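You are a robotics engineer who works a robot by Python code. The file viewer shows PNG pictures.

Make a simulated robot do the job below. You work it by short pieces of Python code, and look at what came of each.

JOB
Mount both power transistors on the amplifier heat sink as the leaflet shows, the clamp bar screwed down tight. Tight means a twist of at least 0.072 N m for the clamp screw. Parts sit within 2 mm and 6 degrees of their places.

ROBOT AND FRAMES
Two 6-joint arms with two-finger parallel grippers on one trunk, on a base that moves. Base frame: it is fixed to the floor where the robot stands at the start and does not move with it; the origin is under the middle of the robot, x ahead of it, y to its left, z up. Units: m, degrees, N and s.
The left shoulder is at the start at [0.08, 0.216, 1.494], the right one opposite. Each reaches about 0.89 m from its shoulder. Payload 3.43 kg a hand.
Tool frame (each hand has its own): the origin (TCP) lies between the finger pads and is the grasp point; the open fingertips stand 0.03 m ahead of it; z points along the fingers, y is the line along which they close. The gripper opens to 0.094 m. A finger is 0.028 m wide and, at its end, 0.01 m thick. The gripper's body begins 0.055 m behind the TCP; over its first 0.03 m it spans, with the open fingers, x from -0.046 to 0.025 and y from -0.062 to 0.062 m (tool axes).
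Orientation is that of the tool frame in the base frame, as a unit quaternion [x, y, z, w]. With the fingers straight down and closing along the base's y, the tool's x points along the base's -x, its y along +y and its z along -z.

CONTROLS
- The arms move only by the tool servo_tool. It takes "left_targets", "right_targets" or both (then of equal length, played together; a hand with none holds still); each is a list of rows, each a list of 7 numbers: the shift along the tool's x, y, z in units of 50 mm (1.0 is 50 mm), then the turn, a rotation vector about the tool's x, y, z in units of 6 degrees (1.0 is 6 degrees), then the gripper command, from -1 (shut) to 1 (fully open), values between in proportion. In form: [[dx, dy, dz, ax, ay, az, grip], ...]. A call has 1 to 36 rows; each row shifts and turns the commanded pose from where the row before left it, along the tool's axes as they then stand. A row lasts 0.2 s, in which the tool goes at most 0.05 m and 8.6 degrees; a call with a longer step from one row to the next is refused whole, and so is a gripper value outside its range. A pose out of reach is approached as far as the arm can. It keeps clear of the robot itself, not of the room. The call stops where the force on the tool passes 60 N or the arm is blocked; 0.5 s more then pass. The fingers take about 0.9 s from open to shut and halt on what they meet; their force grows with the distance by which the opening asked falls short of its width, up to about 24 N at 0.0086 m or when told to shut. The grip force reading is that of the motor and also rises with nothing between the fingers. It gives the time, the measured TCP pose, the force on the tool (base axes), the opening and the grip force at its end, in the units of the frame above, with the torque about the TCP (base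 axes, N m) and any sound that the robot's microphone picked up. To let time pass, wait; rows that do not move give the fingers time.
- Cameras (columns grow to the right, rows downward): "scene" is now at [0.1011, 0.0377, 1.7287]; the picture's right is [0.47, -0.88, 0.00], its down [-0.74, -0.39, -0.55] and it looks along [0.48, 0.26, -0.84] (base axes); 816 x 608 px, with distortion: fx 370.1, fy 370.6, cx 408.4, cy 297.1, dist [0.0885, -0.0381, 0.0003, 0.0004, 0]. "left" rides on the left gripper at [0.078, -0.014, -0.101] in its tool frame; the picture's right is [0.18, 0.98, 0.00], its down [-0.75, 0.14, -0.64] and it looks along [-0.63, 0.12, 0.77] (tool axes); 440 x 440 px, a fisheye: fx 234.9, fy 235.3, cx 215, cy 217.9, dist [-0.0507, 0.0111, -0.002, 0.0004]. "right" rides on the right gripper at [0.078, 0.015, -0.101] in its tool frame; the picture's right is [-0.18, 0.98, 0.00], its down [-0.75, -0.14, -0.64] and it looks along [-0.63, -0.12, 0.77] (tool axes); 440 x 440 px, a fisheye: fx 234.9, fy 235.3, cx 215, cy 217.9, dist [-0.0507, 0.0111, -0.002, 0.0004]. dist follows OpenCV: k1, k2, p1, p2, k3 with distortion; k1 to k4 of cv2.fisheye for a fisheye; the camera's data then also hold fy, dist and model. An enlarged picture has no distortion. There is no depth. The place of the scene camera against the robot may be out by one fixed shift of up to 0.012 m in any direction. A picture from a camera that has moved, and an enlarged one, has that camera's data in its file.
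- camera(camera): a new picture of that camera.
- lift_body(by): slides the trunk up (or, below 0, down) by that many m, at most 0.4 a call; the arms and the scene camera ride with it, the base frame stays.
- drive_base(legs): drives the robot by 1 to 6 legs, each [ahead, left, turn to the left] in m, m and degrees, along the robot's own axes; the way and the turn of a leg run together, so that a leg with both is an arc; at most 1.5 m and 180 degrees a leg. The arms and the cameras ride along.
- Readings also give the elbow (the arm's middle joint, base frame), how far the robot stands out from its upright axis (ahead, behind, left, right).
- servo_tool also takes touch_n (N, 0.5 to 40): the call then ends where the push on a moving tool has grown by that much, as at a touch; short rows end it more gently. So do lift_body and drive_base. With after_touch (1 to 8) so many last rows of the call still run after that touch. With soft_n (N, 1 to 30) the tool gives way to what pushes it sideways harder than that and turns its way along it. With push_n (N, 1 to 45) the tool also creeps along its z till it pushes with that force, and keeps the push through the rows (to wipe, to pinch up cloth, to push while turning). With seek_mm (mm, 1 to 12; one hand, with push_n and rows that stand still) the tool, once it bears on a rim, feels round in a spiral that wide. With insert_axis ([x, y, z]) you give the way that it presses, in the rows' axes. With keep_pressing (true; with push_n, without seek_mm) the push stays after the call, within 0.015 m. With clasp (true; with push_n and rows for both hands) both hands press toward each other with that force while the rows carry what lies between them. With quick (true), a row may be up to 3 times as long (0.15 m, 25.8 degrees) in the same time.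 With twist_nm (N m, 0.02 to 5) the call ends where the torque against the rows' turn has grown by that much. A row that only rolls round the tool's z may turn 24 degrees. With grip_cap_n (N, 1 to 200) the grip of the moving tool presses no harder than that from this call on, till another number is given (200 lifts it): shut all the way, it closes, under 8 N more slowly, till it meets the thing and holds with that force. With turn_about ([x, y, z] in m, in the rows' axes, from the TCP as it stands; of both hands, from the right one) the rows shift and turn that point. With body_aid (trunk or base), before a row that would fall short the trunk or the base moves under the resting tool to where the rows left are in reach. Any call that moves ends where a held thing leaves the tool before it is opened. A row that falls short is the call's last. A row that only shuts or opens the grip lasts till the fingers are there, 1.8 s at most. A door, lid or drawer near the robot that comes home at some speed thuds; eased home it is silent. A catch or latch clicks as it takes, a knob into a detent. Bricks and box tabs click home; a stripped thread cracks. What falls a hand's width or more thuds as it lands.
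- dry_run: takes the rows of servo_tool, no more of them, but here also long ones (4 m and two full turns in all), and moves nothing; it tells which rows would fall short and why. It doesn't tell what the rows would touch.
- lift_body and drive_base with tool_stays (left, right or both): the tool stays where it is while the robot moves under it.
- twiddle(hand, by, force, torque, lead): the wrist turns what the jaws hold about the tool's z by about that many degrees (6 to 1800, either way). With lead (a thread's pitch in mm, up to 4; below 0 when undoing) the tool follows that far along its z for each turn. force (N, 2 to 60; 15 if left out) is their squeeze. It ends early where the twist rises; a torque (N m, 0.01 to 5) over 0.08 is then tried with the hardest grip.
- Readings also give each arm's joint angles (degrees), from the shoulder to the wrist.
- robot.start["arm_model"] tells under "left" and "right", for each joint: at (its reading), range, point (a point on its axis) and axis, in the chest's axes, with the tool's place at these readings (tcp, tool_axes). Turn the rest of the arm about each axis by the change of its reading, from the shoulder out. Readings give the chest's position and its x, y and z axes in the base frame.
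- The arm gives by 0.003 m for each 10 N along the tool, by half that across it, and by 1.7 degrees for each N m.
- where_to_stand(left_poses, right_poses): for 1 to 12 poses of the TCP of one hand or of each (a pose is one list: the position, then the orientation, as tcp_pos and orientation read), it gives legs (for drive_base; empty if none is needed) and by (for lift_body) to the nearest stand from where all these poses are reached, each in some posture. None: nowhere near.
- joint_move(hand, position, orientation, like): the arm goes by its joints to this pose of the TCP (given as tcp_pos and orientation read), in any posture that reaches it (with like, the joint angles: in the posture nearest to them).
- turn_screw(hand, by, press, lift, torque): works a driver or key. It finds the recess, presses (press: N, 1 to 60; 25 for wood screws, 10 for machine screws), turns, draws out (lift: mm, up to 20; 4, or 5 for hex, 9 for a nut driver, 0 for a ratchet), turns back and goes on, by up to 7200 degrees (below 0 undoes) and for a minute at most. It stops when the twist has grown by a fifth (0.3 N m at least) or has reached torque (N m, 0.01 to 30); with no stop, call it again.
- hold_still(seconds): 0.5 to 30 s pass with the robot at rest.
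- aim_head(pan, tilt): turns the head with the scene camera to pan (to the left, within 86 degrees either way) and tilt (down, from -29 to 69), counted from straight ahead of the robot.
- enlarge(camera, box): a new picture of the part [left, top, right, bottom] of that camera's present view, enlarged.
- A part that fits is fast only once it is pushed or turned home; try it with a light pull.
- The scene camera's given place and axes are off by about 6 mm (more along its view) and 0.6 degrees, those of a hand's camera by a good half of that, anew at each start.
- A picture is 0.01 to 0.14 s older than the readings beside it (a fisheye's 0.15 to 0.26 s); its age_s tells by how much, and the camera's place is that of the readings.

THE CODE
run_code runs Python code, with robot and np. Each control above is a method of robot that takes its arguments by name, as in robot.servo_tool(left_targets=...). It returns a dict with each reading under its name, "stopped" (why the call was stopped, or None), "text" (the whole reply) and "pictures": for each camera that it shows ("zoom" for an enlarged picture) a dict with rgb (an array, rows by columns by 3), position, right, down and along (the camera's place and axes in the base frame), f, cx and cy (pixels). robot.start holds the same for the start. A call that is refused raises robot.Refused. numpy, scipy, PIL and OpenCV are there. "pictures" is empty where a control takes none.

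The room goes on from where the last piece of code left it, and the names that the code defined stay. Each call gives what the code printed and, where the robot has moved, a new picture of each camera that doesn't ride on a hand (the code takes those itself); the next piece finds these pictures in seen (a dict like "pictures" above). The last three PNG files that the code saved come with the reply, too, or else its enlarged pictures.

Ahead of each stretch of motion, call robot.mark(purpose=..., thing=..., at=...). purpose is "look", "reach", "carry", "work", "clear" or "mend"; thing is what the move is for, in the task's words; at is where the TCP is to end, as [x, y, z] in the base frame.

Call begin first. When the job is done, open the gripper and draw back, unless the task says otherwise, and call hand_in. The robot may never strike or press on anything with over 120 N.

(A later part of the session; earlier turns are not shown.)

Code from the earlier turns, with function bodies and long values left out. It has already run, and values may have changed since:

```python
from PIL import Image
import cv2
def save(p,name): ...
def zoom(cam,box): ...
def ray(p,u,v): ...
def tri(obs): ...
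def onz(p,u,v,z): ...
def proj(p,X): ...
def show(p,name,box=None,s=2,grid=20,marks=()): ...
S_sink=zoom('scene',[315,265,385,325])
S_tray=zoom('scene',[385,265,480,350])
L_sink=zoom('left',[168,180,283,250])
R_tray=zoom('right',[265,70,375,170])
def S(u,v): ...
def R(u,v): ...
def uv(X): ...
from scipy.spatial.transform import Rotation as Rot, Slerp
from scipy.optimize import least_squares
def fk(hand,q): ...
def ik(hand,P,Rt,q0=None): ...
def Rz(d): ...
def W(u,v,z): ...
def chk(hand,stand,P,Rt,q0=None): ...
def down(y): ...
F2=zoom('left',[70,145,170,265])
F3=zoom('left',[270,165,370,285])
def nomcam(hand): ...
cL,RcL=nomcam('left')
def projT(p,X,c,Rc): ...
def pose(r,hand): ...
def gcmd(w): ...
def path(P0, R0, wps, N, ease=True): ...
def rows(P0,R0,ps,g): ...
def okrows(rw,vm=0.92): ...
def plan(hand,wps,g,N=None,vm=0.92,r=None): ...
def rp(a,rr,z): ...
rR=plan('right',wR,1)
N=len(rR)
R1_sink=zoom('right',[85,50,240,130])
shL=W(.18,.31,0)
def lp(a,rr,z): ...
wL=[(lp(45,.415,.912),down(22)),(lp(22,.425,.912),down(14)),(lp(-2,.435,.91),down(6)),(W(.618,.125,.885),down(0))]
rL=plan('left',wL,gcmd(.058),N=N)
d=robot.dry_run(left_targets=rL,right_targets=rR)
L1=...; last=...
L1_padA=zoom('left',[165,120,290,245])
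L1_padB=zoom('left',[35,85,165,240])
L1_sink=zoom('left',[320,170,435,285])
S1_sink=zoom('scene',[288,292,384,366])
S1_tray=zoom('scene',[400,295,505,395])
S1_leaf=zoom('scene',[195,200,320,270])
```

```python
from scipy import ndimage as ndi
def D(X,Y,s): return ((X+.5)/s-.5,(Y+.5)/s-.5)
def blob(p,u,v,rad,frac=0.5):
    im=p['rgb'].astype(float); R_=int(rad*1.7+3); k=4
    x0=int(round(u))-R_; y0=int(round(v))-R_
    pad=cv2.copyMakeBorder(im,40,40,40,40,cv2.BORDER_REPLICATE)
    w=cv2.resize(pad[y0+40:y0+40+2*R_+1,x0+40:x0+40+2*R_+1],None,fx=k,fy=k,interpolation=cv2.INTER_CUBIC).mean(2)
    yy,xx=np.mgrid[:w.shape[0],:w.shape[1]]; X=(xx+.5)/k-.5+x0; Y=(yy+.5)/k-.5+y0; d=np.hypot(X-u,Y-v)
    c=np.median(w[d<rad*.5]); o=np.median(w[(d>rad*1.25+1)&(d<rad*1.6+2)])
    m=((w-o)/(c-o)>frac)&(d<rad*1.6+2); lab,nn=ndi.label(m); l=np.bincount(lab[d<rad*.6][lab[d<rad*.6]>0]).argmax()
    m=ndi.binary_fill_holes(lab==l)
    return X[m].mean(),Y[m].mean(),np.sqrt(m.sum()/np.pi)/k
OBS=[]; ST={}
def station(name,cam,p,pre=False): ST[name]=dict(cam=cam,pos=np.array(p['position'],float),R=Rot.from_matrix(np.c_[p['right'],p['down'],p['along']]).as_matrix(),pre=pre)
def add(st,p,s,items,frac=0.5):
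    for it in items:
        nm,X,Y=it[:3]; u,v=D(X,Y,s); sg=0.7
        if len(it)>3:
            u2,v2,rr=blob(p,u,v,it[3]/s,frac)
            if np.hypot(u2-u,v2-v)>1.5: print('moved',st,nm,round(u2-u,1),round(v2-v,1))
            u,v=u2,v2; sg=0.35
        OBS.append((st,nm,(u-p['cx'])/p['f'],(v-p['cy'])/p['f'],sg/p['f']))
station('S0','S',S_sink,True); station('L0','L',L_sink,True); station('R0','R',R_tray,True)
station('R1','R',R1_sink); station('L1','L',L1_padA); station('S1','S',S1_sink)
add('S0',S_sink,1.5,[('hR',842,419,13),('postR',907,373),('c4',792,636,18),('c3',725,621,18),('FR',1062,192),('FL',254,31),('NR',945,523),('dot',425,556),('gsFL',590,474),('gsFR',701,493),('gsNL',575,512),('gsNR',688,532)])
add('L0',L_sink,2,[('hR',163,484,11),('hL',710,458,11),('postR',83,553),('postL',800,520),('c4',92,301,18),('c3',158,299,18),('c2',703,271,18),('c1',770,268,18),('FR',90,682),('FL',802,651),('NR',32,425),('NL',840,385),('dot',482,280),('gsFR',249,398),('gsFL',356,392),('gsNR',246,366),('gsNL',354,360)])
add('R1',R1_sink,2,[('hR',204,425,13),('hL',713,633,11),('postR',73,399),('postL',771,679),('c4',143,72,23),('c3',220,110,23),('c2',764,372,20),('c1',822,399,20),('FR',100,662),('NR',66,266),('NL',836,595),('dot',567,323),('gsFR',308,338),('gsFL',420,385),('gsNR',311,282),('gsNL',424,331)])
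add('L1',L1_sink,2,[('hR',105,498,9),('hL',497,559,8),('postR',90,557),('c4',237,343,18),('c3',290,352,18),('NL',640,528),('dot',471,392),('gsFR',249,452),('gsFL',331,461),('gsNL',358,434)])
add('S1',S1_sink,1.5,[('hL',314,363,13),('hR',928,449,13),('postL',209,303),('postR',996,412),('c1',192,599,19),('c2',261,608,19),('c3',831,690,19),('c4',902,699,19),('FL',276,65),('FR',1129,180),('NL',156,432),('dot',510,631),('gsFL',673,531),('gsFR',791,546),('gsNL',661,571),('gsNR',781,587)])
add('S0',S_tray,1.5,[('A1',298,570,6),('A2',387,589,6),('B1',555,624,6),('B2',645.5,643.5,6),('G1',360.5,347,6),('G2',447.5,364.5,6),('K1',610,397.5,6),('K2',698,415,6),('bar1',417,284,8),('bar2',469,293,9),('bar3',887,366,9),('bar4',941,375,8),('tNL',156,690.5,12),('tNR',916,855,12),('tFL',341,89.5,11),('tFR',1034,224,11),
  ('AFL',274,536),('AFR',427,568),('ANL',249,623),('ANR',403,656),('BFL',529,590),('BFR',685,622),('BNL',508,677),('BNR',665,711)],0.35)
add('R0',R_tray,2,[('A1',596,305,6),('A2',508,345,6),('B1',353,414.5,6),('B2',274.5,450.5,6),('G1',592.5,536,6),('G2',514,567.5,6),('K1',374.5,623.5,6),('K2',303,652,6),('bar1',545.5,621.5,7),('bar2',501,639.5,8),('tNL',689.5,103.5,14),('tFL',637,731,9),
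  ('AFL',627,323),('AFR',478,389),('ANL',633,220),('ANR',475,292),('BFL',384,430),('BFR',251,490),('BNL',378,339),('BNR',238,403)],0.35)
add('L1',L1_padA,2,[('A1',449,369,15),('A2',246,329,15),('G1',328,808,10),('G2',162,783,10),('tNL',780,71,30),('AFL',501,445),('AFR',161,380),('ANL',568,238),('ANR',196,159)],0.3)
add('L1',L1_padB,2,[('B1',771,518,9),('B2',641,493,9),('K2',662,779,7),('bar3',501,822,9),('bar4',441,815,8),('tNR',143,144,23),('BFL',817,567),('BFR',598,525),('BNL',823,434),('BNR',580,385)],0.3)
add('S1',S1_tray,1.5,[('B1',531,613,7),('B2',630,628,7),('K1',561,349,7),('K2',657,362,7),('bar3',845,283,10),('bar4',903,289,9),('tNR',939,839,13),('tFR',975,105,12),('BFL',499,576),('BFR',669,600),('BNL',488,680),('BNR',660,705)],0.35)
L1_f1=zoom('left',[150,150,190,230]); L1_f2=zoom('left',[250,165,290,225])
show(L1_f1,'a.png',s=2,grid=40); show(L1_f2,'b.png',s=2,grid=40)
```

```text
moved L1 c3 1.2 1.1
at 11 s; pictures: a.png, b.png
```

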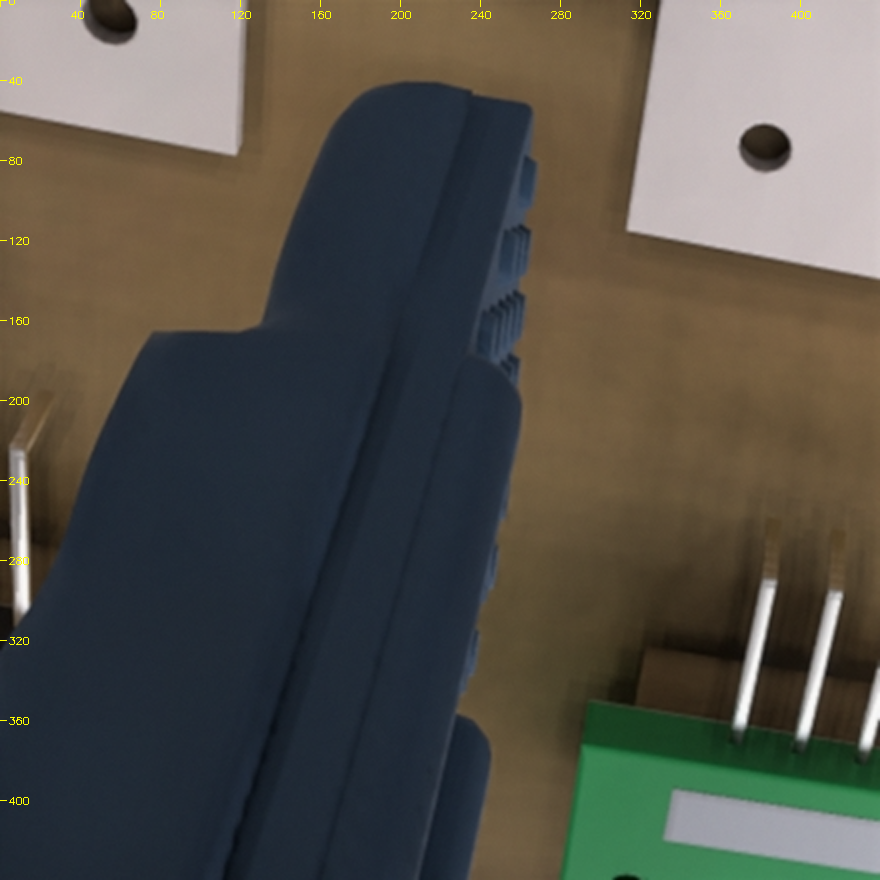

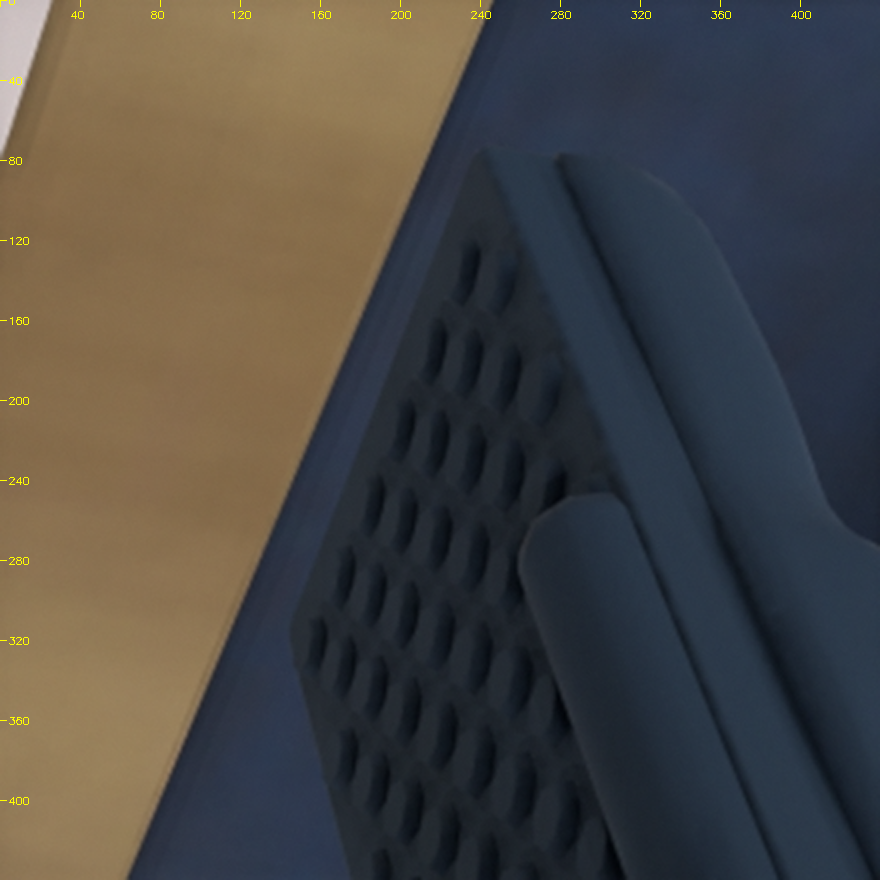

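```python
FOB=[]
def addf(cam,p,s,w,items):
    for sx,sy,X,Y in items:
        u,v=D(X,Y,s); FOB.append((cam,sx,sy,w,(u-p['cx'])/p['f'],(v-p['cy'])/p['f'],1.0/p['f']))
addf('L',F2,1.5,.094,[(1,-1,521,103),(-1,-1,521,287)]); addf('L',F3,1.5,.094,[(1,1,165,109),(-1,1,93,259)])
addf('L',L1_f1,2,.0579,[(1,-1,532,104)]); addf('L',L1_f2,2,.0579,[(1,1,484,146),(-1,1,289,629)])
for cam,sx,sy,w,x,y,_ in FOB:
    d=RcL@np.array([x,y,1]); print(sx,sy,w,(cL+d*(0.03-cL[2])/d[2])*1000)
cR,RcR=nomcam('right')
NOM={'L':(cL,RcL),'R':(cR,RcR)}
ZG=[['hR','hL','FR','FL','NR','NL'],['postR','postL'],['c1','c2','c3','c4'],['gsFL','gsFR','gsNL','gsNR'],['A1','A2','B1','B2','AFL','AFR','ANL','ANR','BFL','BFR','BNL','BNR'],['G1','G2','K1','K2'],['bar1','bar2','bar3','bar4'],['tNL','tNR','tFL','tFR']]
EXTRA=[]; PTS={}; SOL={}
def rv(x): return Rot.from_rotvec(x).as_matrix()
def campose(st,S):
    s=ST[st]; c=S['cam'+s['cam']]; e=S.get('st'+st,np.zeros(6))
    pos=s['pos']+s['R']@c[:3]+e[:3]; Rm=rv(e[3:])@s['R']@rv(c[3:])
    if s['pre']:
        o=S['odo']; Q=rv([0,0,o[2]]); pos=Q@pos+[o[0],o[1],0]; Rm=Q@Rm
    return pos,Rm
def mount(cam,S=None):
    S=S or SOL; c0,R0_=NOM[cam]; c=S['cam'+cam]; return c0+R0_@c[:3],R0_@rv(c[3:])
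def solve(verbose=True):
    global SOL
    names=sorted({o[1] for o in OBS}); init={}
    for nme in names:
        if nme in SOL: init[nme]=SOL[nme]; continue
        A=np.eye(3)*1e-4;b=A@np.array([.6,.3,.82])
        for o in OBS:
            if o[1]==nme:
                s=ST[o[0]]; d=s['R']@[o[2],o[3],1]; d/=np.linalg.norm(d); M=np.eye(3)-np.outer(d,d); A=A+M; b=b+M@s['pos']
        init[nme]=np.linalg.solve(A,b)
    for k in 'LRS': init['cam'+k]=SOL.get('cam'+k,np.zeros(6))
    for k in ST: init['st'+k]=SOL.get('st'+k,np.zeros(6))
    init['odo']=SOL.get('odo',np.zeros(3)); init['fin']=SOL.get('fin',np.array([.014,.001,.03]))
    keys=list(init); ix=np.cumsum([0]+[len(init[k]) for k in keys])
    def un(x): return {k:x[ix[i]:ix[i+1]] for i,k in enumerate(keys)}
    oxy=np.array([[o[2],o[3]] for o in OBS]); osg=np.array([o[4] for o in OBS]); sts=list(ST); osi=np.array([sts.index(o[0]) for o in OBS])
    def f(x):
        S=un(x); cp=[campose(k,S) for k in sts]; Pp=np.array([c[0] for c in cp])[osi]; Rr=np.array([c[1] for c in cp])[osi]
        d=np.einsum('nij,ni->nj',Rr,np.array([S[o[1]] for o in OBS])-Pp)
        out=[((d[:,:2]/d[:,2:]-oxy)/osg[:,None]).ravel()]
        mt={k:mount(k,S) for k in 'LR'}; a,b,c=S['fin']
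        for cam,sx,sy,w,x_,y_,sg in FOB:
            c0,R0_=mt[cam]; d=R0_.T@(np.array([sx*a,sy*(w/2+b),c])-c0); out.append((d[:2]/d[2]-[x_,y_])/sg)
        out.append((S['fin']-[.014,.001,.03])/[.001,.003,.0005])
        for k in 'LR': out.append(S['cam'+k]/np.r_[.003,.003,.005,[np.radians(.4)]*3])
        out.append(S['camS']/np.r_[.008,.008,.012,[np.radians(.6)]*3])
        for k in sts: out.append(S['st'+k]/(np.r_[[.0005]*3,[np.radians(.07)]*3]*(4 if ST[k]['cam']=='S' else 1)))
        out.append(S['odo']/[.003,.003,np.radians(.3)])
        for g in ZG:
            zs=np.array([S[k][2] for k in g if k in S]); out.append((zs-zs.mean())/.00007)
        for e in EXTRA: out.append(np.atleast_1d(e(S)))
        return np.concatenate(out)
    s=least_squares(f,np.concatenate([init[k] for k in keys]),x_scale=.001,loss='soft_l1',f_scale=2,max_nfev=40)
    SOL=un(s.x); global SD; SD=un(np.sqrt(np.diag(np.linalg.pinv(s.jac.T@s.jac))))
    rs=s.fun[:2*len(OBS)].reshape(-1,2)
    print('rms',np.sqrt((rs**2).mean()).round(2),'bad',[(OBS[i][0],OBS[i][1],rs[i].round(1).tolist()) for i in range(len(OBS)) if abs(rs[i]).max()>2.7])
    if verbose:
        print('fing res',s.fun[2*len(OBS):2*len(OBS)+2*len(FOB)].round(1))
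        for k in keys:
            if k[:3]=='cam' or k[:2]=='st': print(k,(SOL[k][:3]*1000).round(1),np.degrees(SOL[k][3:]).round(2),'+-',(SD[k][:3]*1000).round(1),np.degrees(SD[k][3:]).round(2))
        print('odo',SOL['odo'],'fin',SOL['fin']*1000,SD['fin']*1000)
def pr(*ks):
    for k in ks: print(k,(uv(SOL[k])*1000).round(1),'+-',(SD[k]*1000).round(1))
solve(); pr(*sorted({o[1] for o in OBS}))
```

```text
1 -1 0.094 [ 13.4307 -44.3534  30.    ]
-1 -1 0.094 [-15.6376 -44.486   30.    ]
1 1 0.094 [14.0017 54.4284 30.    ]
-1 1 0.094 [-14.0349  54.5918  30.    ]
1 -1 0.0579 [ 13.8011 -25.8309  30.    ]
1 1 0.0579 [14.0264 35.9966 30.    ]
-1 1 0.0579 [-13.9032  35.7889  30.    ]
rms 0.65 bad [('L1', 'gsFR', [-2.1, -2.9])]
fing res [-0.4 -0.5  0.7 -3.2  0.  -0.8 -0.4 -0.3 -0.1  1.2 -1.  -0.6  1.3  1.9]
camL [-5.3 -1.7  3.3] [-0.06  0.11  0.38] +- [0.3 0.5 1.1] [0.15 0.1  0.07]
camR [ 2.3  1.2 -2.9] [-0.37  0.12 -0.02] +- [0.8 0.9 1.3] [0.18 0.11 0.1 ]
camS [  6.5 -10.2 -10.3] [-0.3  -0.14  0.43] +- [2.3 2.9 2.2] [0.25 0.22 0.2 ]
stS0 [ 0.1 -1.1  0.4] [ 0.05  0.06 -0.02] +- [1.6 1.7 1.5] [0.19 0.19 0.19]
stL0 [-0.1 -0.1  0.4] [-0.05 -0.04  0.01] +- [0.5 0.5 0.5] [0.07 0.07 0.06]
stR0 [0.1 0.2 0. ] [ 0.02  0.   -0.04] +- [0.5 0.5 0.5] [0.07 0.07 0.07]
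stR1 [ 0.  -0.2  0. ] [-0.   -0.02  0.04] +- [0.5 0.5 0.5] [0.07 0.07 0.07]
stL1 [-0.1  0.1 -0.4] [ 0.03  0.08 -0.03] +- [0.5 0.5 0.5] [0.06 0.08 0.06]
stS1 [0.5 0.9 0. ] [-0.02  0.03 -0.04] +- [1.6 1.6 1.5] [0.19 0.2  0.19]
odo [0.0007 0.0003 0.0003] fin [13.7301  1.1112 30.0181] [0.1274 0.2483 0.4927]
A1 [619.6 134.1 823. ] +- [0.8 0.6 1.3]
A2 [618.8 109.8 823. ] +- [0.8 0.6 1.3]
AFL [628.5 142.8 823. ] +- [0.8 0.6 1.3]
AFR [627.2 100.7 823. ] +- [0.8 0.6 1.3]
ANL [601.4 143.5 823. ] +- [0.8 0.6 1.3]
ANR [600.1 101.6 823. ] +- [0.8 0.6 1.3]
B1 [617.4  64.2 823. ] +- [0.8 0.6 1.3]
B2 [616.7  39.9 823. ] +- [0.8 0.6 1.3]
BFL [626.2  72.9 823. ] +- [0.8 0.6 1.3]
BFR [625.   30.7 823. ] +- [0.9 0.6 1.3]
BNL [599.3  73.6 823. ] +- [0.8 0.6 1.3]
BNR [598.1  31.6 823. ] +- [0.8 0.6 1.3]
FL [732.1 397.5 848.1] +- [0.9 0.9 1.2]
FR [726.7 228.5 848.1] +- [0.9 0.7 1.2]
G1 [689.2 131.9 827.6] +- [0.9 0.6 1.3]
G2 [688.4 107.6 827.6] +- [0.9 0.6 1.3]
K1 [687.1  62.1 827.6] +- [0.9 0.6 1.3]
K2 [686.4  37.8 827.6] +- [0.9 0.6 1.3]
NL [652.5 399.8 848.1] +- [0.8 0.8 1.2]
NR [647.6 231.1 848.1] +- [0.8 0.6 1.2]
bar1 [719.3 122.3 817.6] +- [0.9 0.7 1.3]
bar2 [719.3 107.3 817.6] +- [0.9 0.7 1.3]
bar3 [719.3 -10.4 817.6] +- [1.  0.7 1.3]
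bar4 [719.3 -25.4 817.6] +- [1.  0.7 1.3]
c1 [618.6 382.5 853.2] +- [0.7 0.8 1.2]
c2 [618.2 369.6 853.2] +- [0.7 0.7 1.2]
c3 [614.9 263.8 853.2] +- [0.7 0.6 1.2]
c4 [614.6 250.8 853.2] +- [0.7 0.6 1.2]
dot [624.2 327.3 841.1] +- [0.8 0.7 1.3]
gsFL [643.9 299.8 849.2] +- [0.8 0.7 1.2]
gsFR [643.7 277.7 849.3] +- [0.8 0.6 1.2]
gsNL [635.3 300.  849.2] +- [0.8 0.7 1.2]
gsNR [635.  277.7 849.2] +- [0.8 0.6 1.2]
hL [669.8 373.9 848.1] +- [0.8 0.8 1.2]
hR [666.2 256.3 848.2] +- [0.8 0.6 1.2]
postL [670.2 388.9 869.1] +- [0.8 0.8 1.2]
postR [665.7 241.2 869.1] +- [0.8 0.6 1.2]
tFL [787.2 158.9 809.4] +- [1.2 0.8 1.3]
tFR [780.9 -44.9 809.4] +- [1.3 0.8 1.3]
tNL [583.5 164.9 809.4] +- [0.7 0.6 1.3]
tNR [577.2 -38.6 809.4] +- [0.9 0.7 1.3]
at 11 s; pictures: none, as the robot has not moved
```

```python
def toolpose(st):
    pos,Rm=campose(st,SOL); c,Rc=mount(ST[st]['cam']); Rt=Rm@Rc.T; return pos-Rt@c,Rt
def toolnom(p,cam='L'):
    c,Rc=NOM[cam]; Rt=Rot.from_matrix(np.c_[p['right'],p['down'],p['along']]).as_matrix()@Rc.T; return np.array(p['position'])-Rt@c,Rt
def yawof(Rt): return np.degrees(np.arctan2(-Rt[0,1],Rt[1,1]))-15.5
def rep(P,Rt): return f"uvz {(uv(P)*1000).round(1)} yaw {yawof(Rt):.2f} tilt(u,v) {np.degrees(uv(Rt[:,2])[:2]).round(2)}"
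print(rep(*toolpose('L1'))); print(rep(*toolnom(L1))); print(rep(*pose(last,'left')))
def mv(hand,cur,wps,g,N=None,vm=0.92,extra=0,**kw):
    global last
    P0,R0=cur
    if N is None:
        N=1
        while not okrows(rows(P0,R0,path(P0,R0,wps,N),0),vm): N+=1
    rw=rows(P0,R0,path(P0,R0,wps,N),g)
    rw+= [[0,0,0,0,0,0,rw[-1][6]]]*extra
    last=getattr(robot,'servo_tool')(**{hand+'_targets':rw},**kw); brief(hand); return last
def brief(hand):
    print('t',last['time'],'stopped',last['stopped'],rep(*pose(last,hand)),'F',last[hand+'_wrist_force'],'M',last[hand+'_moment'],'w',last[hand+'_gripper_width'],'gf',last[hand+'_grip_force'],'q',last[hand+'_joint angles'],{k:v for k,v in last.items() if 'sound' in k or 'heard' in k})
def grip(hand,g,n=1,**kw):
    global last
    last=robot.servo_tool(**{hand+'_targets':[[0,0,0,0,0,0,g]]*n},**kw); brief(hand); return last
def lineyaw(a,b): d=uv(SOL[a]-SOL[b]); return -np.degrees(np.arctan2(d[0],d[1]))
cA=np.mean([SOL[k] for k in ('AFL','AFR','ANL','ANR')],0); yA=np.mean([lineyaw('AFL','AFR'),lineyaw('ANL','ANR')]); print(uv(cA),yA,lineyaw('hL','hR'))
tgt=cA+[0,0,-.0035+.03]
robot.mark(purpose='reach',thing='insulating pad',at=tgt.tolist())
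mv('left',toolpose('L1'),[(tgt+[0,0,.012],down(yA)),(tgt,down(yA))],gcmd(.054),N=4)
L2=zoom('left',[160,140,290,250]); station('L2','L',L2); show(L2,'a.png',s=2,grid=40); print(rep(*toolnom(L2)))
```

```text
uvz [615.9 126.1 886.2] yaw 0.12 tilt(u,v) [ 0.1  -0.13]
uvz [616.1 125.9 886.7] yaw 0.16 tilt(u,v) [ 0.16 -0.18]
uvz [616.2 126.1 885.9] yaw 0.13 tilt(u,v) [-0.13 -0.1 ]
[0.6143 0.1221 0.823 ] -1.7789220506084065 -1.7536842751500101
t 12.6 stopped None uvz [615.3 121.6 847.5] yaw -2.17 tilt(u,v) [-0.34  0.05] F [0.0, 0.3, 0.2] M [0.05, 0.03, -0.04] w 0.0539 gf 0.1 q [-52.8, 19.2, 0.0, 78.9, 0.1, -98.4, 21.3] {}
uvz [614.8 122.5 847.5] yaw -2.02 tilt(u,v) [-0.21  0.04]
at 13 s; pictures: scene, a.png
```

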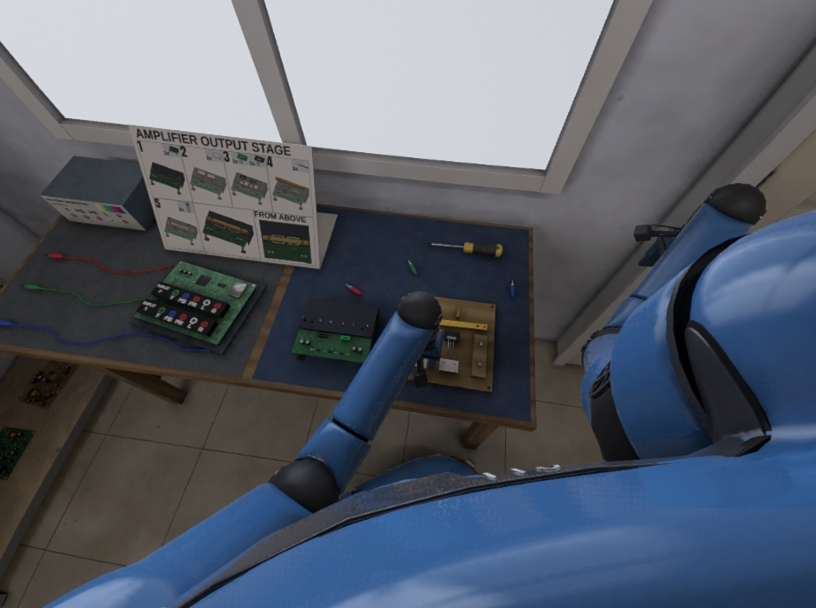

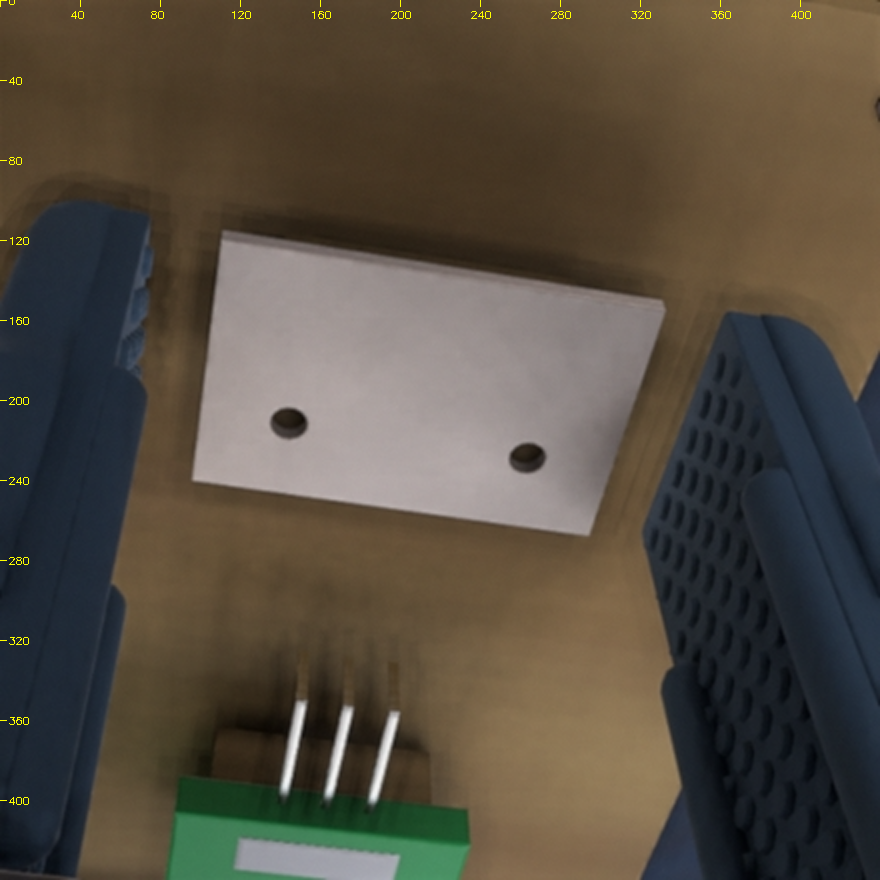

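```python
RAD={'A1':1.7,'A2':1.7,'B1':1.7,'B2':1.7,'G1':1.5,'G2':1.5,'K1':1.5,'K2':1.5,'bar1':2,'bar2':2.3,'bar3':2.3,'bar4':2,'tNL':3.4,'tNR':3.4,'tFL':3.2,'tFR':3.2,'hL':2.3,'hR':2.3,'c1':3.6,'c2':3.6,'c3':3.6,'c4':3.6}
def pj(p,st,X):
    pos,Rm=campose(st,SOL); d=Rm.T@(np.array(X)-pos); return np.array([p['cx']+p['f']*d[0]/d[2],p['cy']+p['f']*d[1]/d[2]]),d[2]
def auto(st,cam,names,save=None):
    # one enlargement per feature, centred on it
    base=robot.camera(camera=cam)['pictures'][cam]; tiles=[]
    for nm in names:
        pos,Rm=campose(st,SOL); d=Rm.T@(SOL[nm]-pos)
        c=rawpx(base,d); h=18
        if not(h<c[0]<base['rgb'].shape[1]-h and h<c[1]<base['rgb'].shape[0]-h): print('out',nm); continue
        h=36 if cam!='scene' else 50
        p=zoom(cam,[int(max(0,c[0]-h)),int(max(0,c[1]-h)),int(min(base['rgb'].shape[1],c[0]+h)),int(min(base['rgb'].shape[0],c[1]+h))])
        (u,v),dz=pj(p,st,SOL[nm]); rad=RAD[nm]*.001*p['f']/dz*.9; fr=.3 if nm[0] in 'ABGKbt' else .5
        try:
            u2,v2,rr=blob(p,u,v,rad,fr); u2,v2,rr=blob(p,u2,v2,rad,fr)
        except Exception as e: print('fail',nm); continue
        ok=.7<rr/rad<1.35
        if ok: OBS.append((st,nm,(u2-p['cx'])/p['f'],(v2-p['cy'])/p['f'],.5/p['f']))
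        t=cv2.getRectSubPix(p['rgb'],(70,70),(float(u2),float(v2))); t=cv2.resize(t,None,fx=2,fy=2); cv2.circle(t,(69,69),int(rr*2),(255,0,0) if not ok else (0,255,255),1); cv2.putText(t,nm,(2,12),0,.45,(255,255,0),1); tiles.append(t)
    if save and tiles: Image.fromarray(np.hstack(tiles)).save(save)
def rawpx(base,d):
    K=np.array([[base['f'],0,base['cx']],[0,base['fy'],base['cy']],[0,0,1]])
    if base['model']=='fisheye': return cv2.fisheye.distortPoints(np.array([[d[:2]/d[2]]]),K,np.array(base['dist'],float))[0,0]
    return cv2.projectPoints(np.array([d]),np.zeros(3),np.zeros(3),K,np.array(base['dist'],float))[0][0,0]
add('L2',L2,2,[('AFL',590,536),('AFR',192,481),('ANL',666,310),('ANR',222,240)])
addf('L',L2,2,.0539,[(1,-1,150,214),(1,1,729,311),(-1,1,642,536)])
auto('L2','left',['A1','A2','B1','B2','G1','G2','tNL','tNR'],'a.png')
solve(); P,Rt=toolpose('L2'); print(rep(P,Rt)); print([(Rt.T@(SOL[k]-P)*1000).round(2) for k in ('A1','A2')]); pr('A1','A2','hL','hR')
```

```text
rms 0.78 bad [('L1', 'gsFR', [-2.0, -2.9]), ('L2', 'G2', [3.9, -5.0])]
fing res [-0.3 -0.7  0.7 -2.8  0.1 -0.8 -0.4  0.2  0.   0.9 -1.  -0.7  1.2  3.1
 -0.3  0.4 -0.6 -0.2  0.7 -1.3]
camL [-5.3 -1.2  3.5] [0.14 0.12 0.38] +- [0.3 0.5 1. ] [0.15 0.1  0.07]
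camR [ 2.5  0.6 -2.2] [-0.35  0.13 -0.04] +- [0.8 0.9 1.3] [0.18 0.1  0.1 ]
camS [  6.8 -10.8  -9.8] [-0.37 -0.17  0.44] +- [2.3 2.9 2.2] [0.25 0.22 0.2 ]
stS0 [-0.  -1.2  0.5] [ 0.06  0.06 -0.03] +- [1.6 1.7 1.5] [0.19 0.19 0.19]
stL0 [-0.1 -0.   0.2] [-0.04 -0.05  0.01] +- [0.5 0.5 0.5] [0.07 0.07 0.06]
stR0 [ 0.1  0.1 -0. ] [ 0.   -0.   -0.03] +- [0.5 0.5 0.5] [0.07 0.07 0.06]
stR1 [-0.  -0.1  0.1] [ 0.   -0.01  0.03] +- [0.5 0.5 0.5] [0.07 0.07 0.07]
stL1 [-0.7  0.  -1.4] [ 0.1  -0.02 -0.03] +- [0.5 0.4 0.5] [0.07 0.06 0.05]
stS1 [0.6 1.  0. ] [-0.03  0.05 -0.03] +- [1.6 1.7 1.5] [0.2  0.2  0.19]
stL2 [0.6 0.  0.7] [-0.06  0.14 -0.  ] +- [0.5 0.4 0.5] [0.07 0.1  0.05]
odo [0.0009 0.0001 0.0007] fin [13.763   1.0852 30.0053] [0.1245 0.2238 0.4923]
uvz [615.1 122.3 848. ] yaw -2.02 tilt(u,v) [-0.37  0.02]
[array([-3.91, 12.18, 26.13]), array([ -4.03, -12.23,  26.13])]
A1 [619.3 134.4 821.9] +- [0.7 0.5 1.2]
A2 [618.6 110.  821.9] +- [0.7 0.4 1.2]
hL [669.4 374.2 847.2] +- [0.7 0.7 1.2]
hR [665.8 256.5 847.2] +- [0.7 0.5 1.2]
at 13 s; pictures: a.png
```

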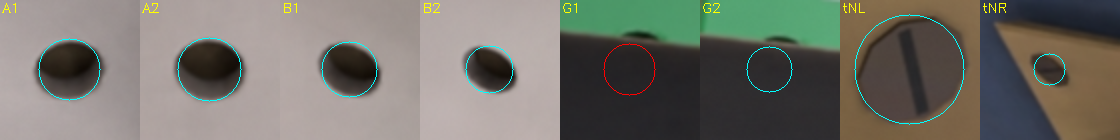

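```python
OBS[:]=[o for o in OBS if not(o[0]=='L2' and o[1]=='G2')]
def pinblob(p,u,v,R_,fr=.25):
    k=4; w=cv2.resize(cv2.getRectSubPix(p['rgb'],(2*R_+1,2*R_+1),(float(round(u)),float(round(v)))),None,fx=k,fy=k,interpolation=cv2.INTER_CUBIC).astype(float)[:,:,0]
    o=np.median(w); c=np.percentile(w[w>o+20],60); m=w>o+fr*(c-o); lab,nn=ndi.label(m); cc=w.shape[0]//2; l=np.bincount(lab[cc-12:cc+12,cc-12:cc+12].ravel())[1:].argmax()+1; m=lab==l
    yy,xx=np.nonzero(m); X=(xx+.5)/k-.5+round(u)-R_; Y=(yy+.5)/k-.5+round(v)-R_
    ev,evec=np.linalg.eigh(np.cov(X,Y)); a=np.c_[X,Y]@evec
    return X.mean(),Y.mean(),np.ptp(a[:,0]),np.ptp(a[:,1])
for st,p,s,L in [('S0',S_sink,1.5,[(364,290),(484,315),(628,344),(749,369)]),('L0',L_sink,2,[(619,490),(505,495),(368,501),(256,507)]),('R1',R1_sink,2,[(629,626),(530,586),(403,535),(292,490)]),('L1',L1_sink,2,[(430,571),(352,559),(254,544),(171,532)]),('S1',S1_sink,1.5,[(420,347),(546,365),(700,386),(827,404)])]:
    for i,(X,Y) in enumerate(L):
        u,v,wd,ln=pinblob(p,*D(X,Y,s),18); OBS.append((st,f'p{i+1}',(u-p['cx'])/p['f'],(v-p['cy'])/p['f'],.4/p['f']))
        if i==1: dz=pj(p,st,SOL['hL'])[1]; print(st,round(wd/p['f']*dz*1000,2),round(ln/p['f']*dz*1000,2))
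ZG.append(['p1','p2','p3','p4'])
solve(False)
def sinkframe():
    C=(SOL['hL']+SOL['hR'])/2; y=np.mean([lineyaw('hL','hR'),lineyaw('postL','postR'),lineyaw('p1','p4')]); return C,Rz(15.5+y),y
C,Rs,ys=sinkframe(); print(uv(C),ys)
for k in ['hL','hR','postL','postR','p1','p2','p3','p4','gsFL','gsNR','NL','FR']: print(k,(Rs.T@(SOL[k]-C)*1000).round(2))
robot.mark(purpose='reach',thing='insulating pad',at=toolpose('L2')[0].tolist())
grip('left',-1,grip_cap_n=10)
L3=zoom('left',[160,140,290,250]); show(L3,'a.png',s=2,grid=40)
```

```text
S0 3.22 6.2
L0 3.35 6.64
R1 3.95 5.06
L1 4.16 8.79
S1 3.28 5.49
rms 0.63 bad [('R1', 'gsFL', [-2.7, -0.9]), ('L1', 'gsFR', [-1.9, -2.7])]
[0.6677 0.3154 0.8472] -1.7560240663638693
hL [-0.01 58.92 -0.01]
hR [  0.01 -58.92   0.01]
postL [ 0.   73.92 21.02]
postR [  0.01 -74.05  21.01]
p1 [ 4.78 39.12  4.05]
p2 [ 4.78 14.76  4.06]
p3 [  4.77 -14.81   4.04]
p4 [  4.77 -39.15   4.04]
gsFL [-23.59 -16.04   1.13]
gsNR [-31.76 -38.43   1.14]
NL [-18.09  84.22  -0.03]
FR [ 61.36 -84.85  -0.03]
t 13.7 stopped None uvz [615.2 121.2 847. ] yaw -2.17 tilt(u,v) [-0.34  0.05] F [0.6, -0.8, 1.4] M [-0.03, 0.01, -0.04] w 0.0418 gf 8.5 q [-52.8, 19.2, 0.0, 78.8, 0.1, -98.3, 21.4] {}
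at 14 s; pictures: scene, a.png
```

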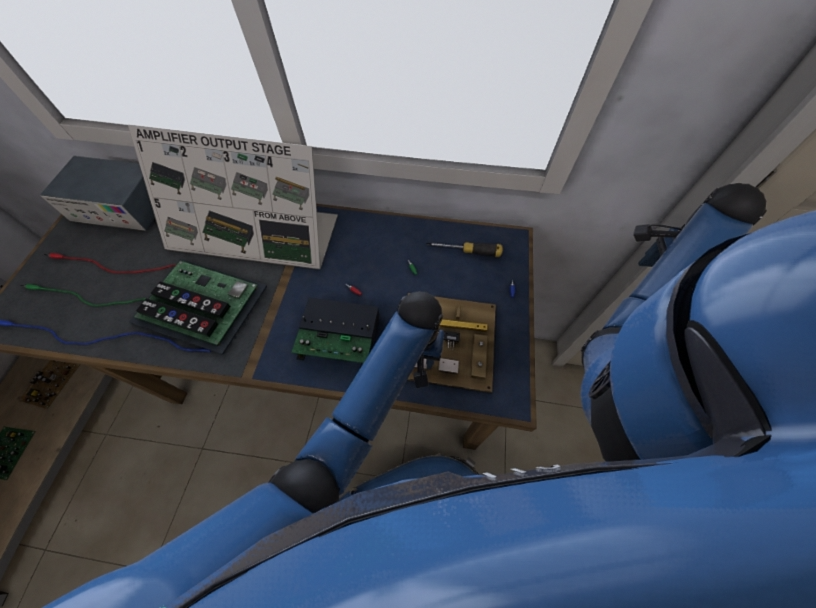

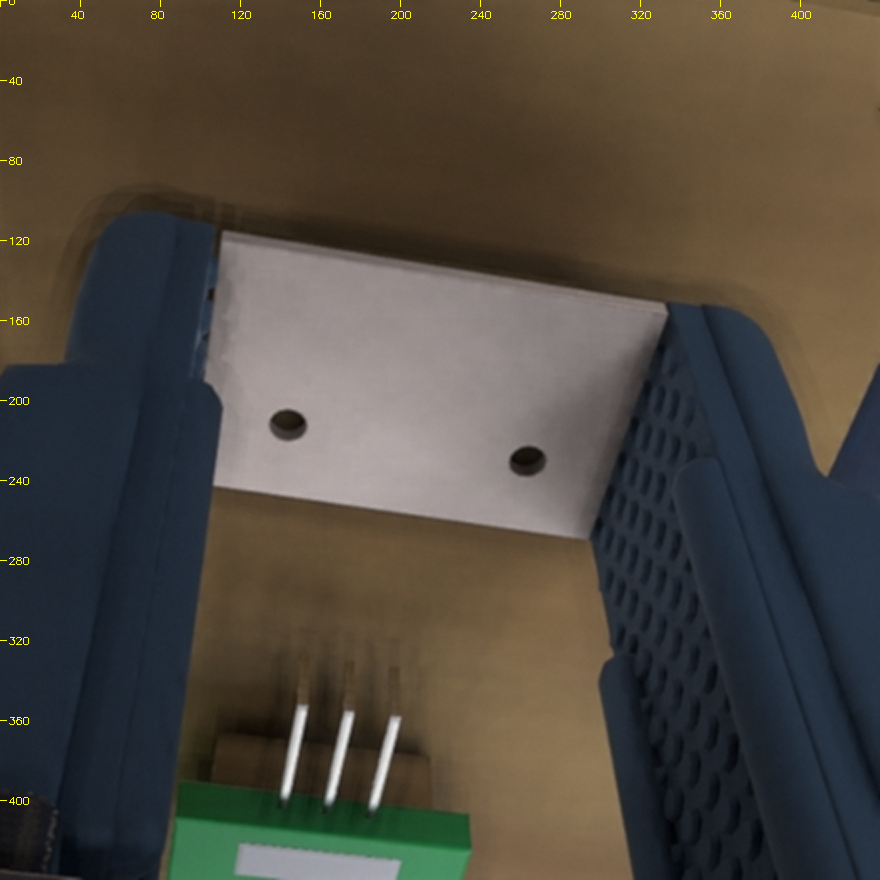

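```python
def SK(a,b,z):
    C,Rs,ys=sinkframe(); return C+Rs@np.array([a,b,z])/1000
def sk(X):
    C,Rs,ys=sinkframe(); return Rs.T@(np.array(X)-C)*1000
P,Rt=toolpose('L2')
tg=SK(4.78-4.0,26.95,13+27.6)
robot.mark(purpose='carry',thing='insulating pad',at=tg.tolist())
mv('left',(P,Rt),[(P+[0,0,.03],Rt),(W(.635,.18,.910),down(ys)),(SK(0,-55,66),down(ys)),(SK(0,15,56),down(ys)),(tg,down(ys))],-1,N=11)
L4=zoom('left',[160,140,290,250]); station('L4','L',L4); show(L4,'a.png',s=2,grid=40); print(rep(*toolnom(L4)),uv(tg))
L4f=robot.camera(camera='left')['pictures']['left']; show(L4f,'b.png',s=2,grid=40)
```

```text
t 16.4 stopped None uvz [672.2 341.4 888.7] yaw -1.61 tilt(u,v) [-0.11  0.02] F [-0.1, 0.4, -0.7] M [-0.01, -0.02, -0.01] w 0.0418 gf 9.1 q [-25.7, 22.6, 0.0, 81.2, 0.0, -103.8, -5.3] {}
uvz [669.9 341.4 889.2] yaw -1.64 tilt(u,v) [-0.07 -0.06] [0.6693 0.3423 0.8878]
at 16 s; pictures: scene, a.png, b.png
```

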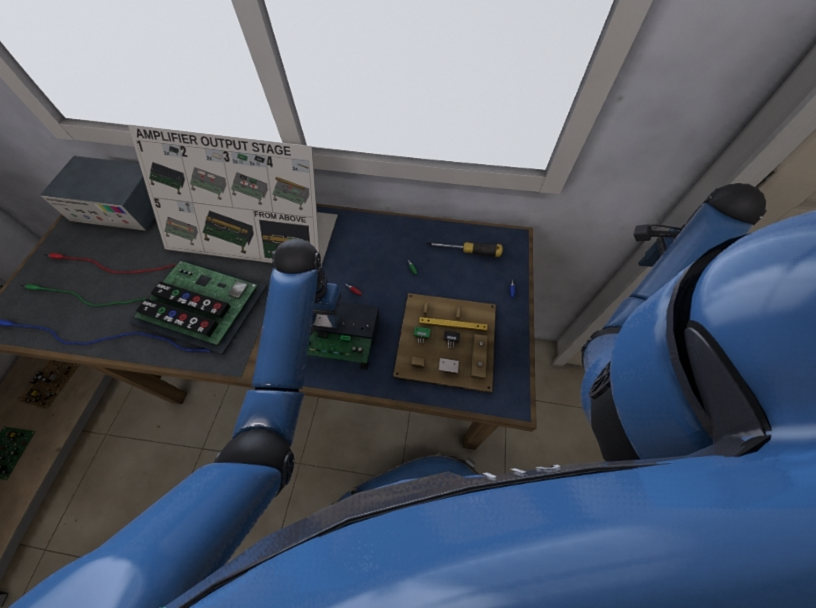

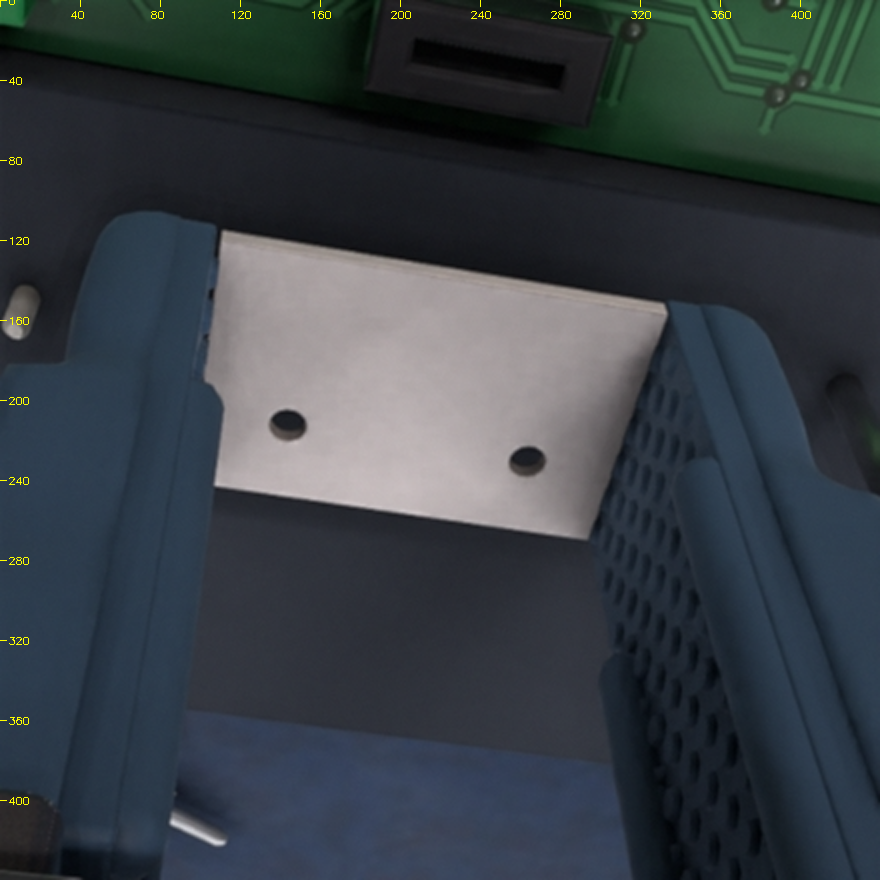

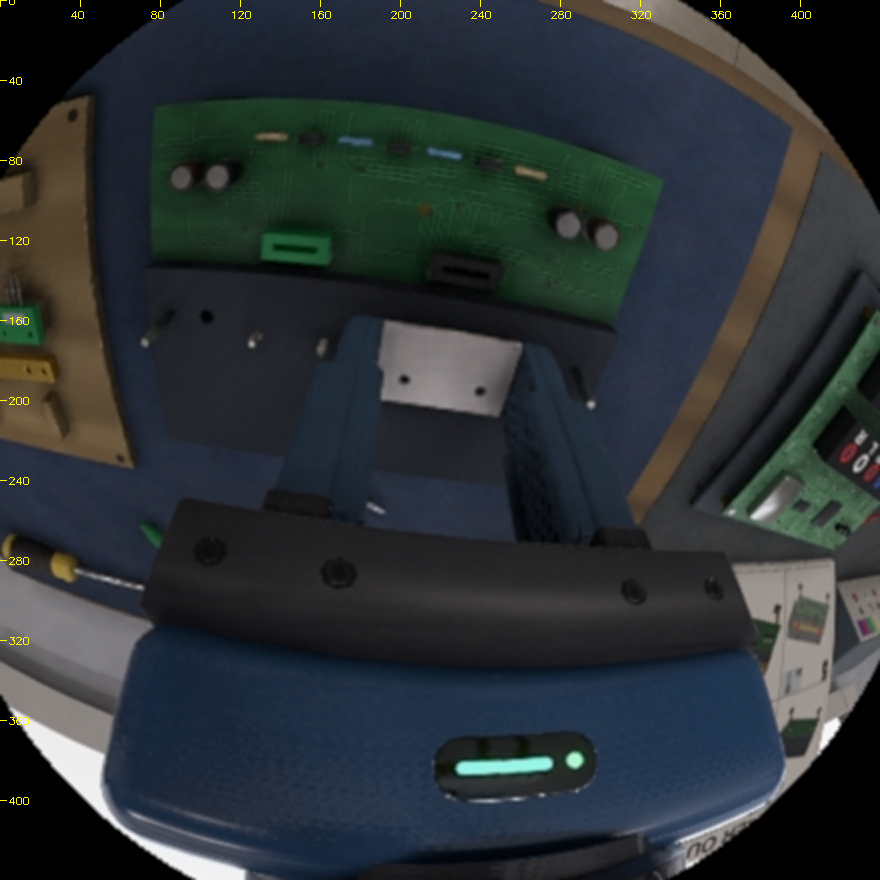

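```python
RAD.update({'postL':1.1,'postR':1.1,'dot':1.3})
auto('L4','left',['c1','c2','c3','c4','hR','postL','postR','tFL'],'a.png')
L4b=zoom('left',[110,95,230,185]); show(L4b,'b.png',s=2,grid=40,marks=[pj(L4b,'L4',SOL[k])[0] for k in ('gsFL','gsFR','gsNL','gsNR','dot','p3','p4')])
S4=zoom('scene',[300,295,380,350]); show(S4,'c.png',s=1.5,grid=50)
```

```text
at 16 s; pictures: a.png, b.png, c.png
```

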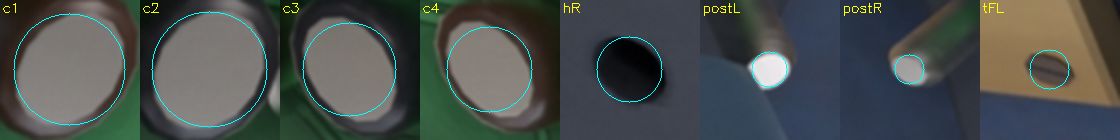

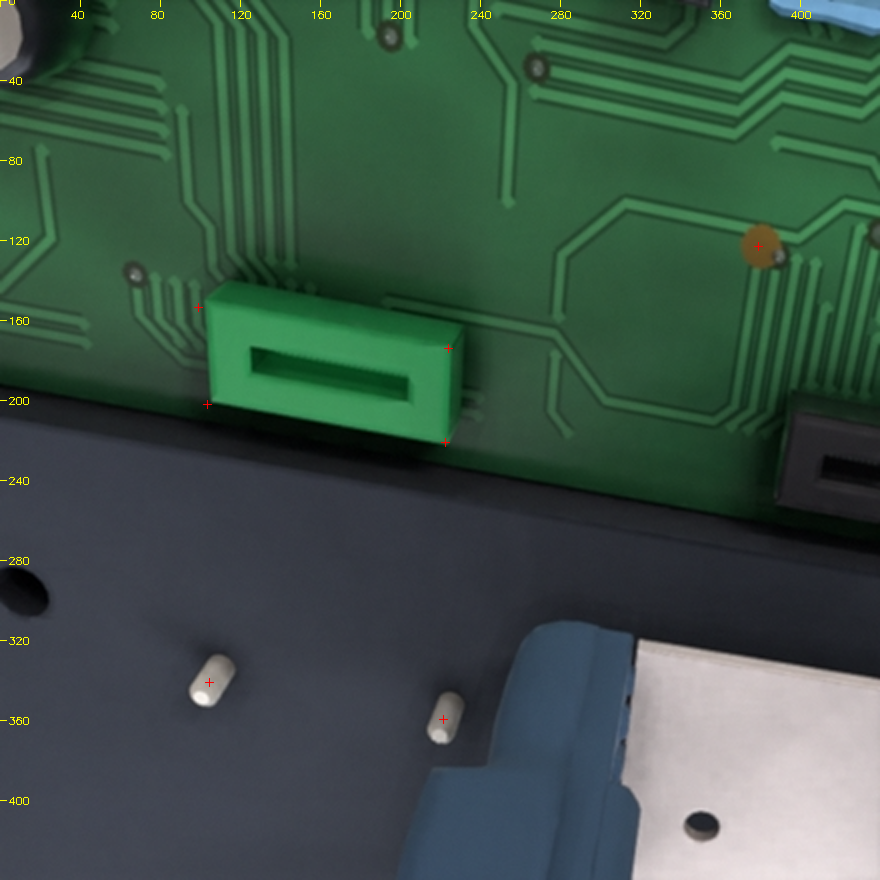

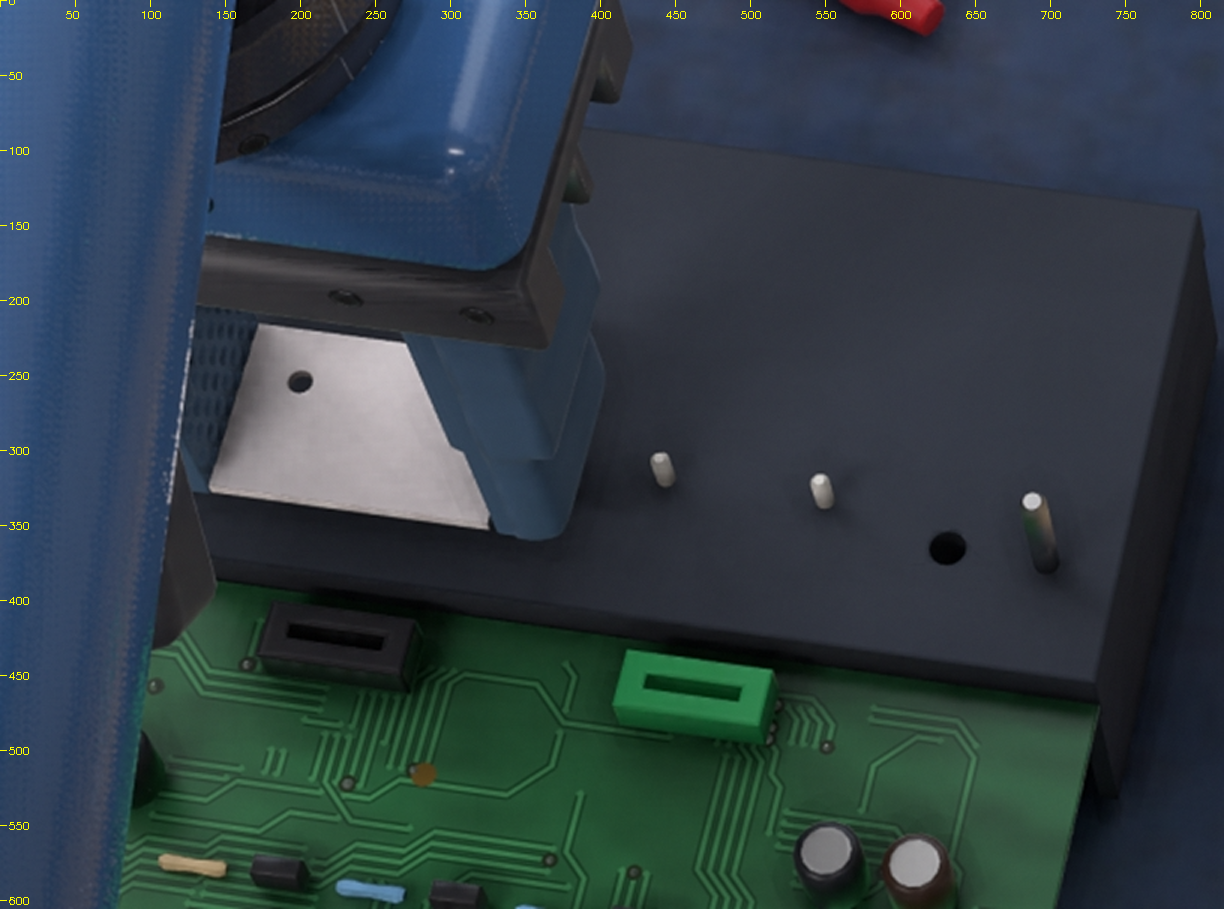

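```python
def addpin(st,p,nm,R_=24):
    (u,v),dz=pj(p,st,SOL[nm]); u,v,wd,ln=pinblob(p,u,v,R_); OBS.append((st,nm,(u-p['cx'])/p['f'],(v-p['cy'])/p['f'],.5/p['f'])); print(nm,'w',round(wd/p['f']*dz*1000,2))
addpin('L4',L4b,'p3'); addpin('L4',L4b,'p4'); add('L4',L4b,2,[('dot',761,246)])
OBS[:]=[o for o in OBS if o[1][:2]!='gs']; ZG[:]=[g for g in ZG if g[0]!='gsFL']
solve(False)
def intool(p,u,v,z,cam='L'):
    c,Rc=mount(cam); d=Rc@np.array([(u-p['cx'])/p['f'],(v-p['cy'])/p['f'],1]); return (c+d*(z/1000-c[2])/d[2])*1000
def toolpx(p,X,cam='L'): return projT(p,np.array(X)/1000,*mount(cam))
P,Rt=toolpose('L2'); zpad=np.mean([(Rt.T@(SOL[k]-P))[2] for k in ('A1','A2')])*1000; print('zpad',zpad,'spacing',np.linalg.norm(SOL['A1']-SOL['A2']))
Lz=zoom('left',[185,155,260,215])
H=[]
for y in (12.2,-12.2):
    u,v=toolpx(Lz,[-4.2,y,zpad]); u,v,rr=blob(Lz,u,v,14,.25); u,v,rr=blob(Lz,u,v,14,.25); H.append(intool(Lz,u,v,zpad)); print(rr/Lz['f']*155*2)
H=np.array(H); print(H,np.linalg.norm(H[0]-H[1]))
def align(st,H,targets,hz):
    # tool pose putting tool points H (mm) over targets at height hz (mm over the sink)
    T=np.array(targets); dT=uv(T[0]-T[1]); yT=-np.degrees(np.arctan2(dT[0],dT[1])); dH=H[0]-H[1]
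    yH=-np.degrees(np.arctan2(-dH[0],dH[1])); Rn=down(yT-yH); M=T.mean(0); M[2]=sinkframe()[0][2]+hz/1000
    return M-Rn@H.mean(0)/1000,Rn
P,Rt=toolpose('L4'); print(rep(P,Rt)); print('holes in sink frame',[sk(P+Rt@h/1000).round(2) for h in H],sk(SOL['p1']),sk(SOL['p2']))
Pn,Rn=align('L4',H,[SOL['p1'],SOL['p2']],11); print(rep(Pn,Rn))
# head camera check
station('S4','S',S4); print(ST['S4']['pos'],ST['S1']['pos'])
print('head: hole seen',blob(S4,*D(300,381,1.5),7,.3),'predicted',pj(S4,'S1',P+Rt@H[0]/1000)[0],'hR seen',blob(S4,*D(947,548,1.5),11),'pred',pj(S4,'S1',SOL['hR'])[0]); del ST['S4']
Lp=zoom('left',[115,150,180,195]); show(Lp,'a.png',s=2,grid=0)
```

```text
p3 w 3.17
p4 w 3.37
rms 0.43 bad []
zpad 26.22025896599082 spacing 0.02440797231962705
3.6449671826063406
3.726063355305338
[[ -4.3061  12.248   26.2203]
 [ -4.2628 -12.3005  26.2203]] 24.548467907120646
uvz [670.  341.3 888.9] yaw -1.60 tilt(u,v) [-0.07 -0.07]
holes in sink frame [array([ 5.78, 38.11, 15.45]), array([ 5.8 , 13.56, 15.49])] [ 4.7746 39.1069  4.0268] [ 4.7814 14.7523  4.0347]
uvz [669.  342.4 884.5] yaw -1.63 tilt(u,v) [0. 0.]
[0.2783 0.1892 1.6053] [0.2783 0.1893 1.6053]
head: hole seen (np.float64(199.43437408599004), np.float64(254.14415764843523), np.float64(8.247353745529457)) predicted [201.9864 252.9288] hR seen (np.float64(631.3249782040104), np.float64(365.22195582679456), np.float64(11.700984565189502)) pred [631.6467 365.0793]
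at 16 s; pictures: a.png
```

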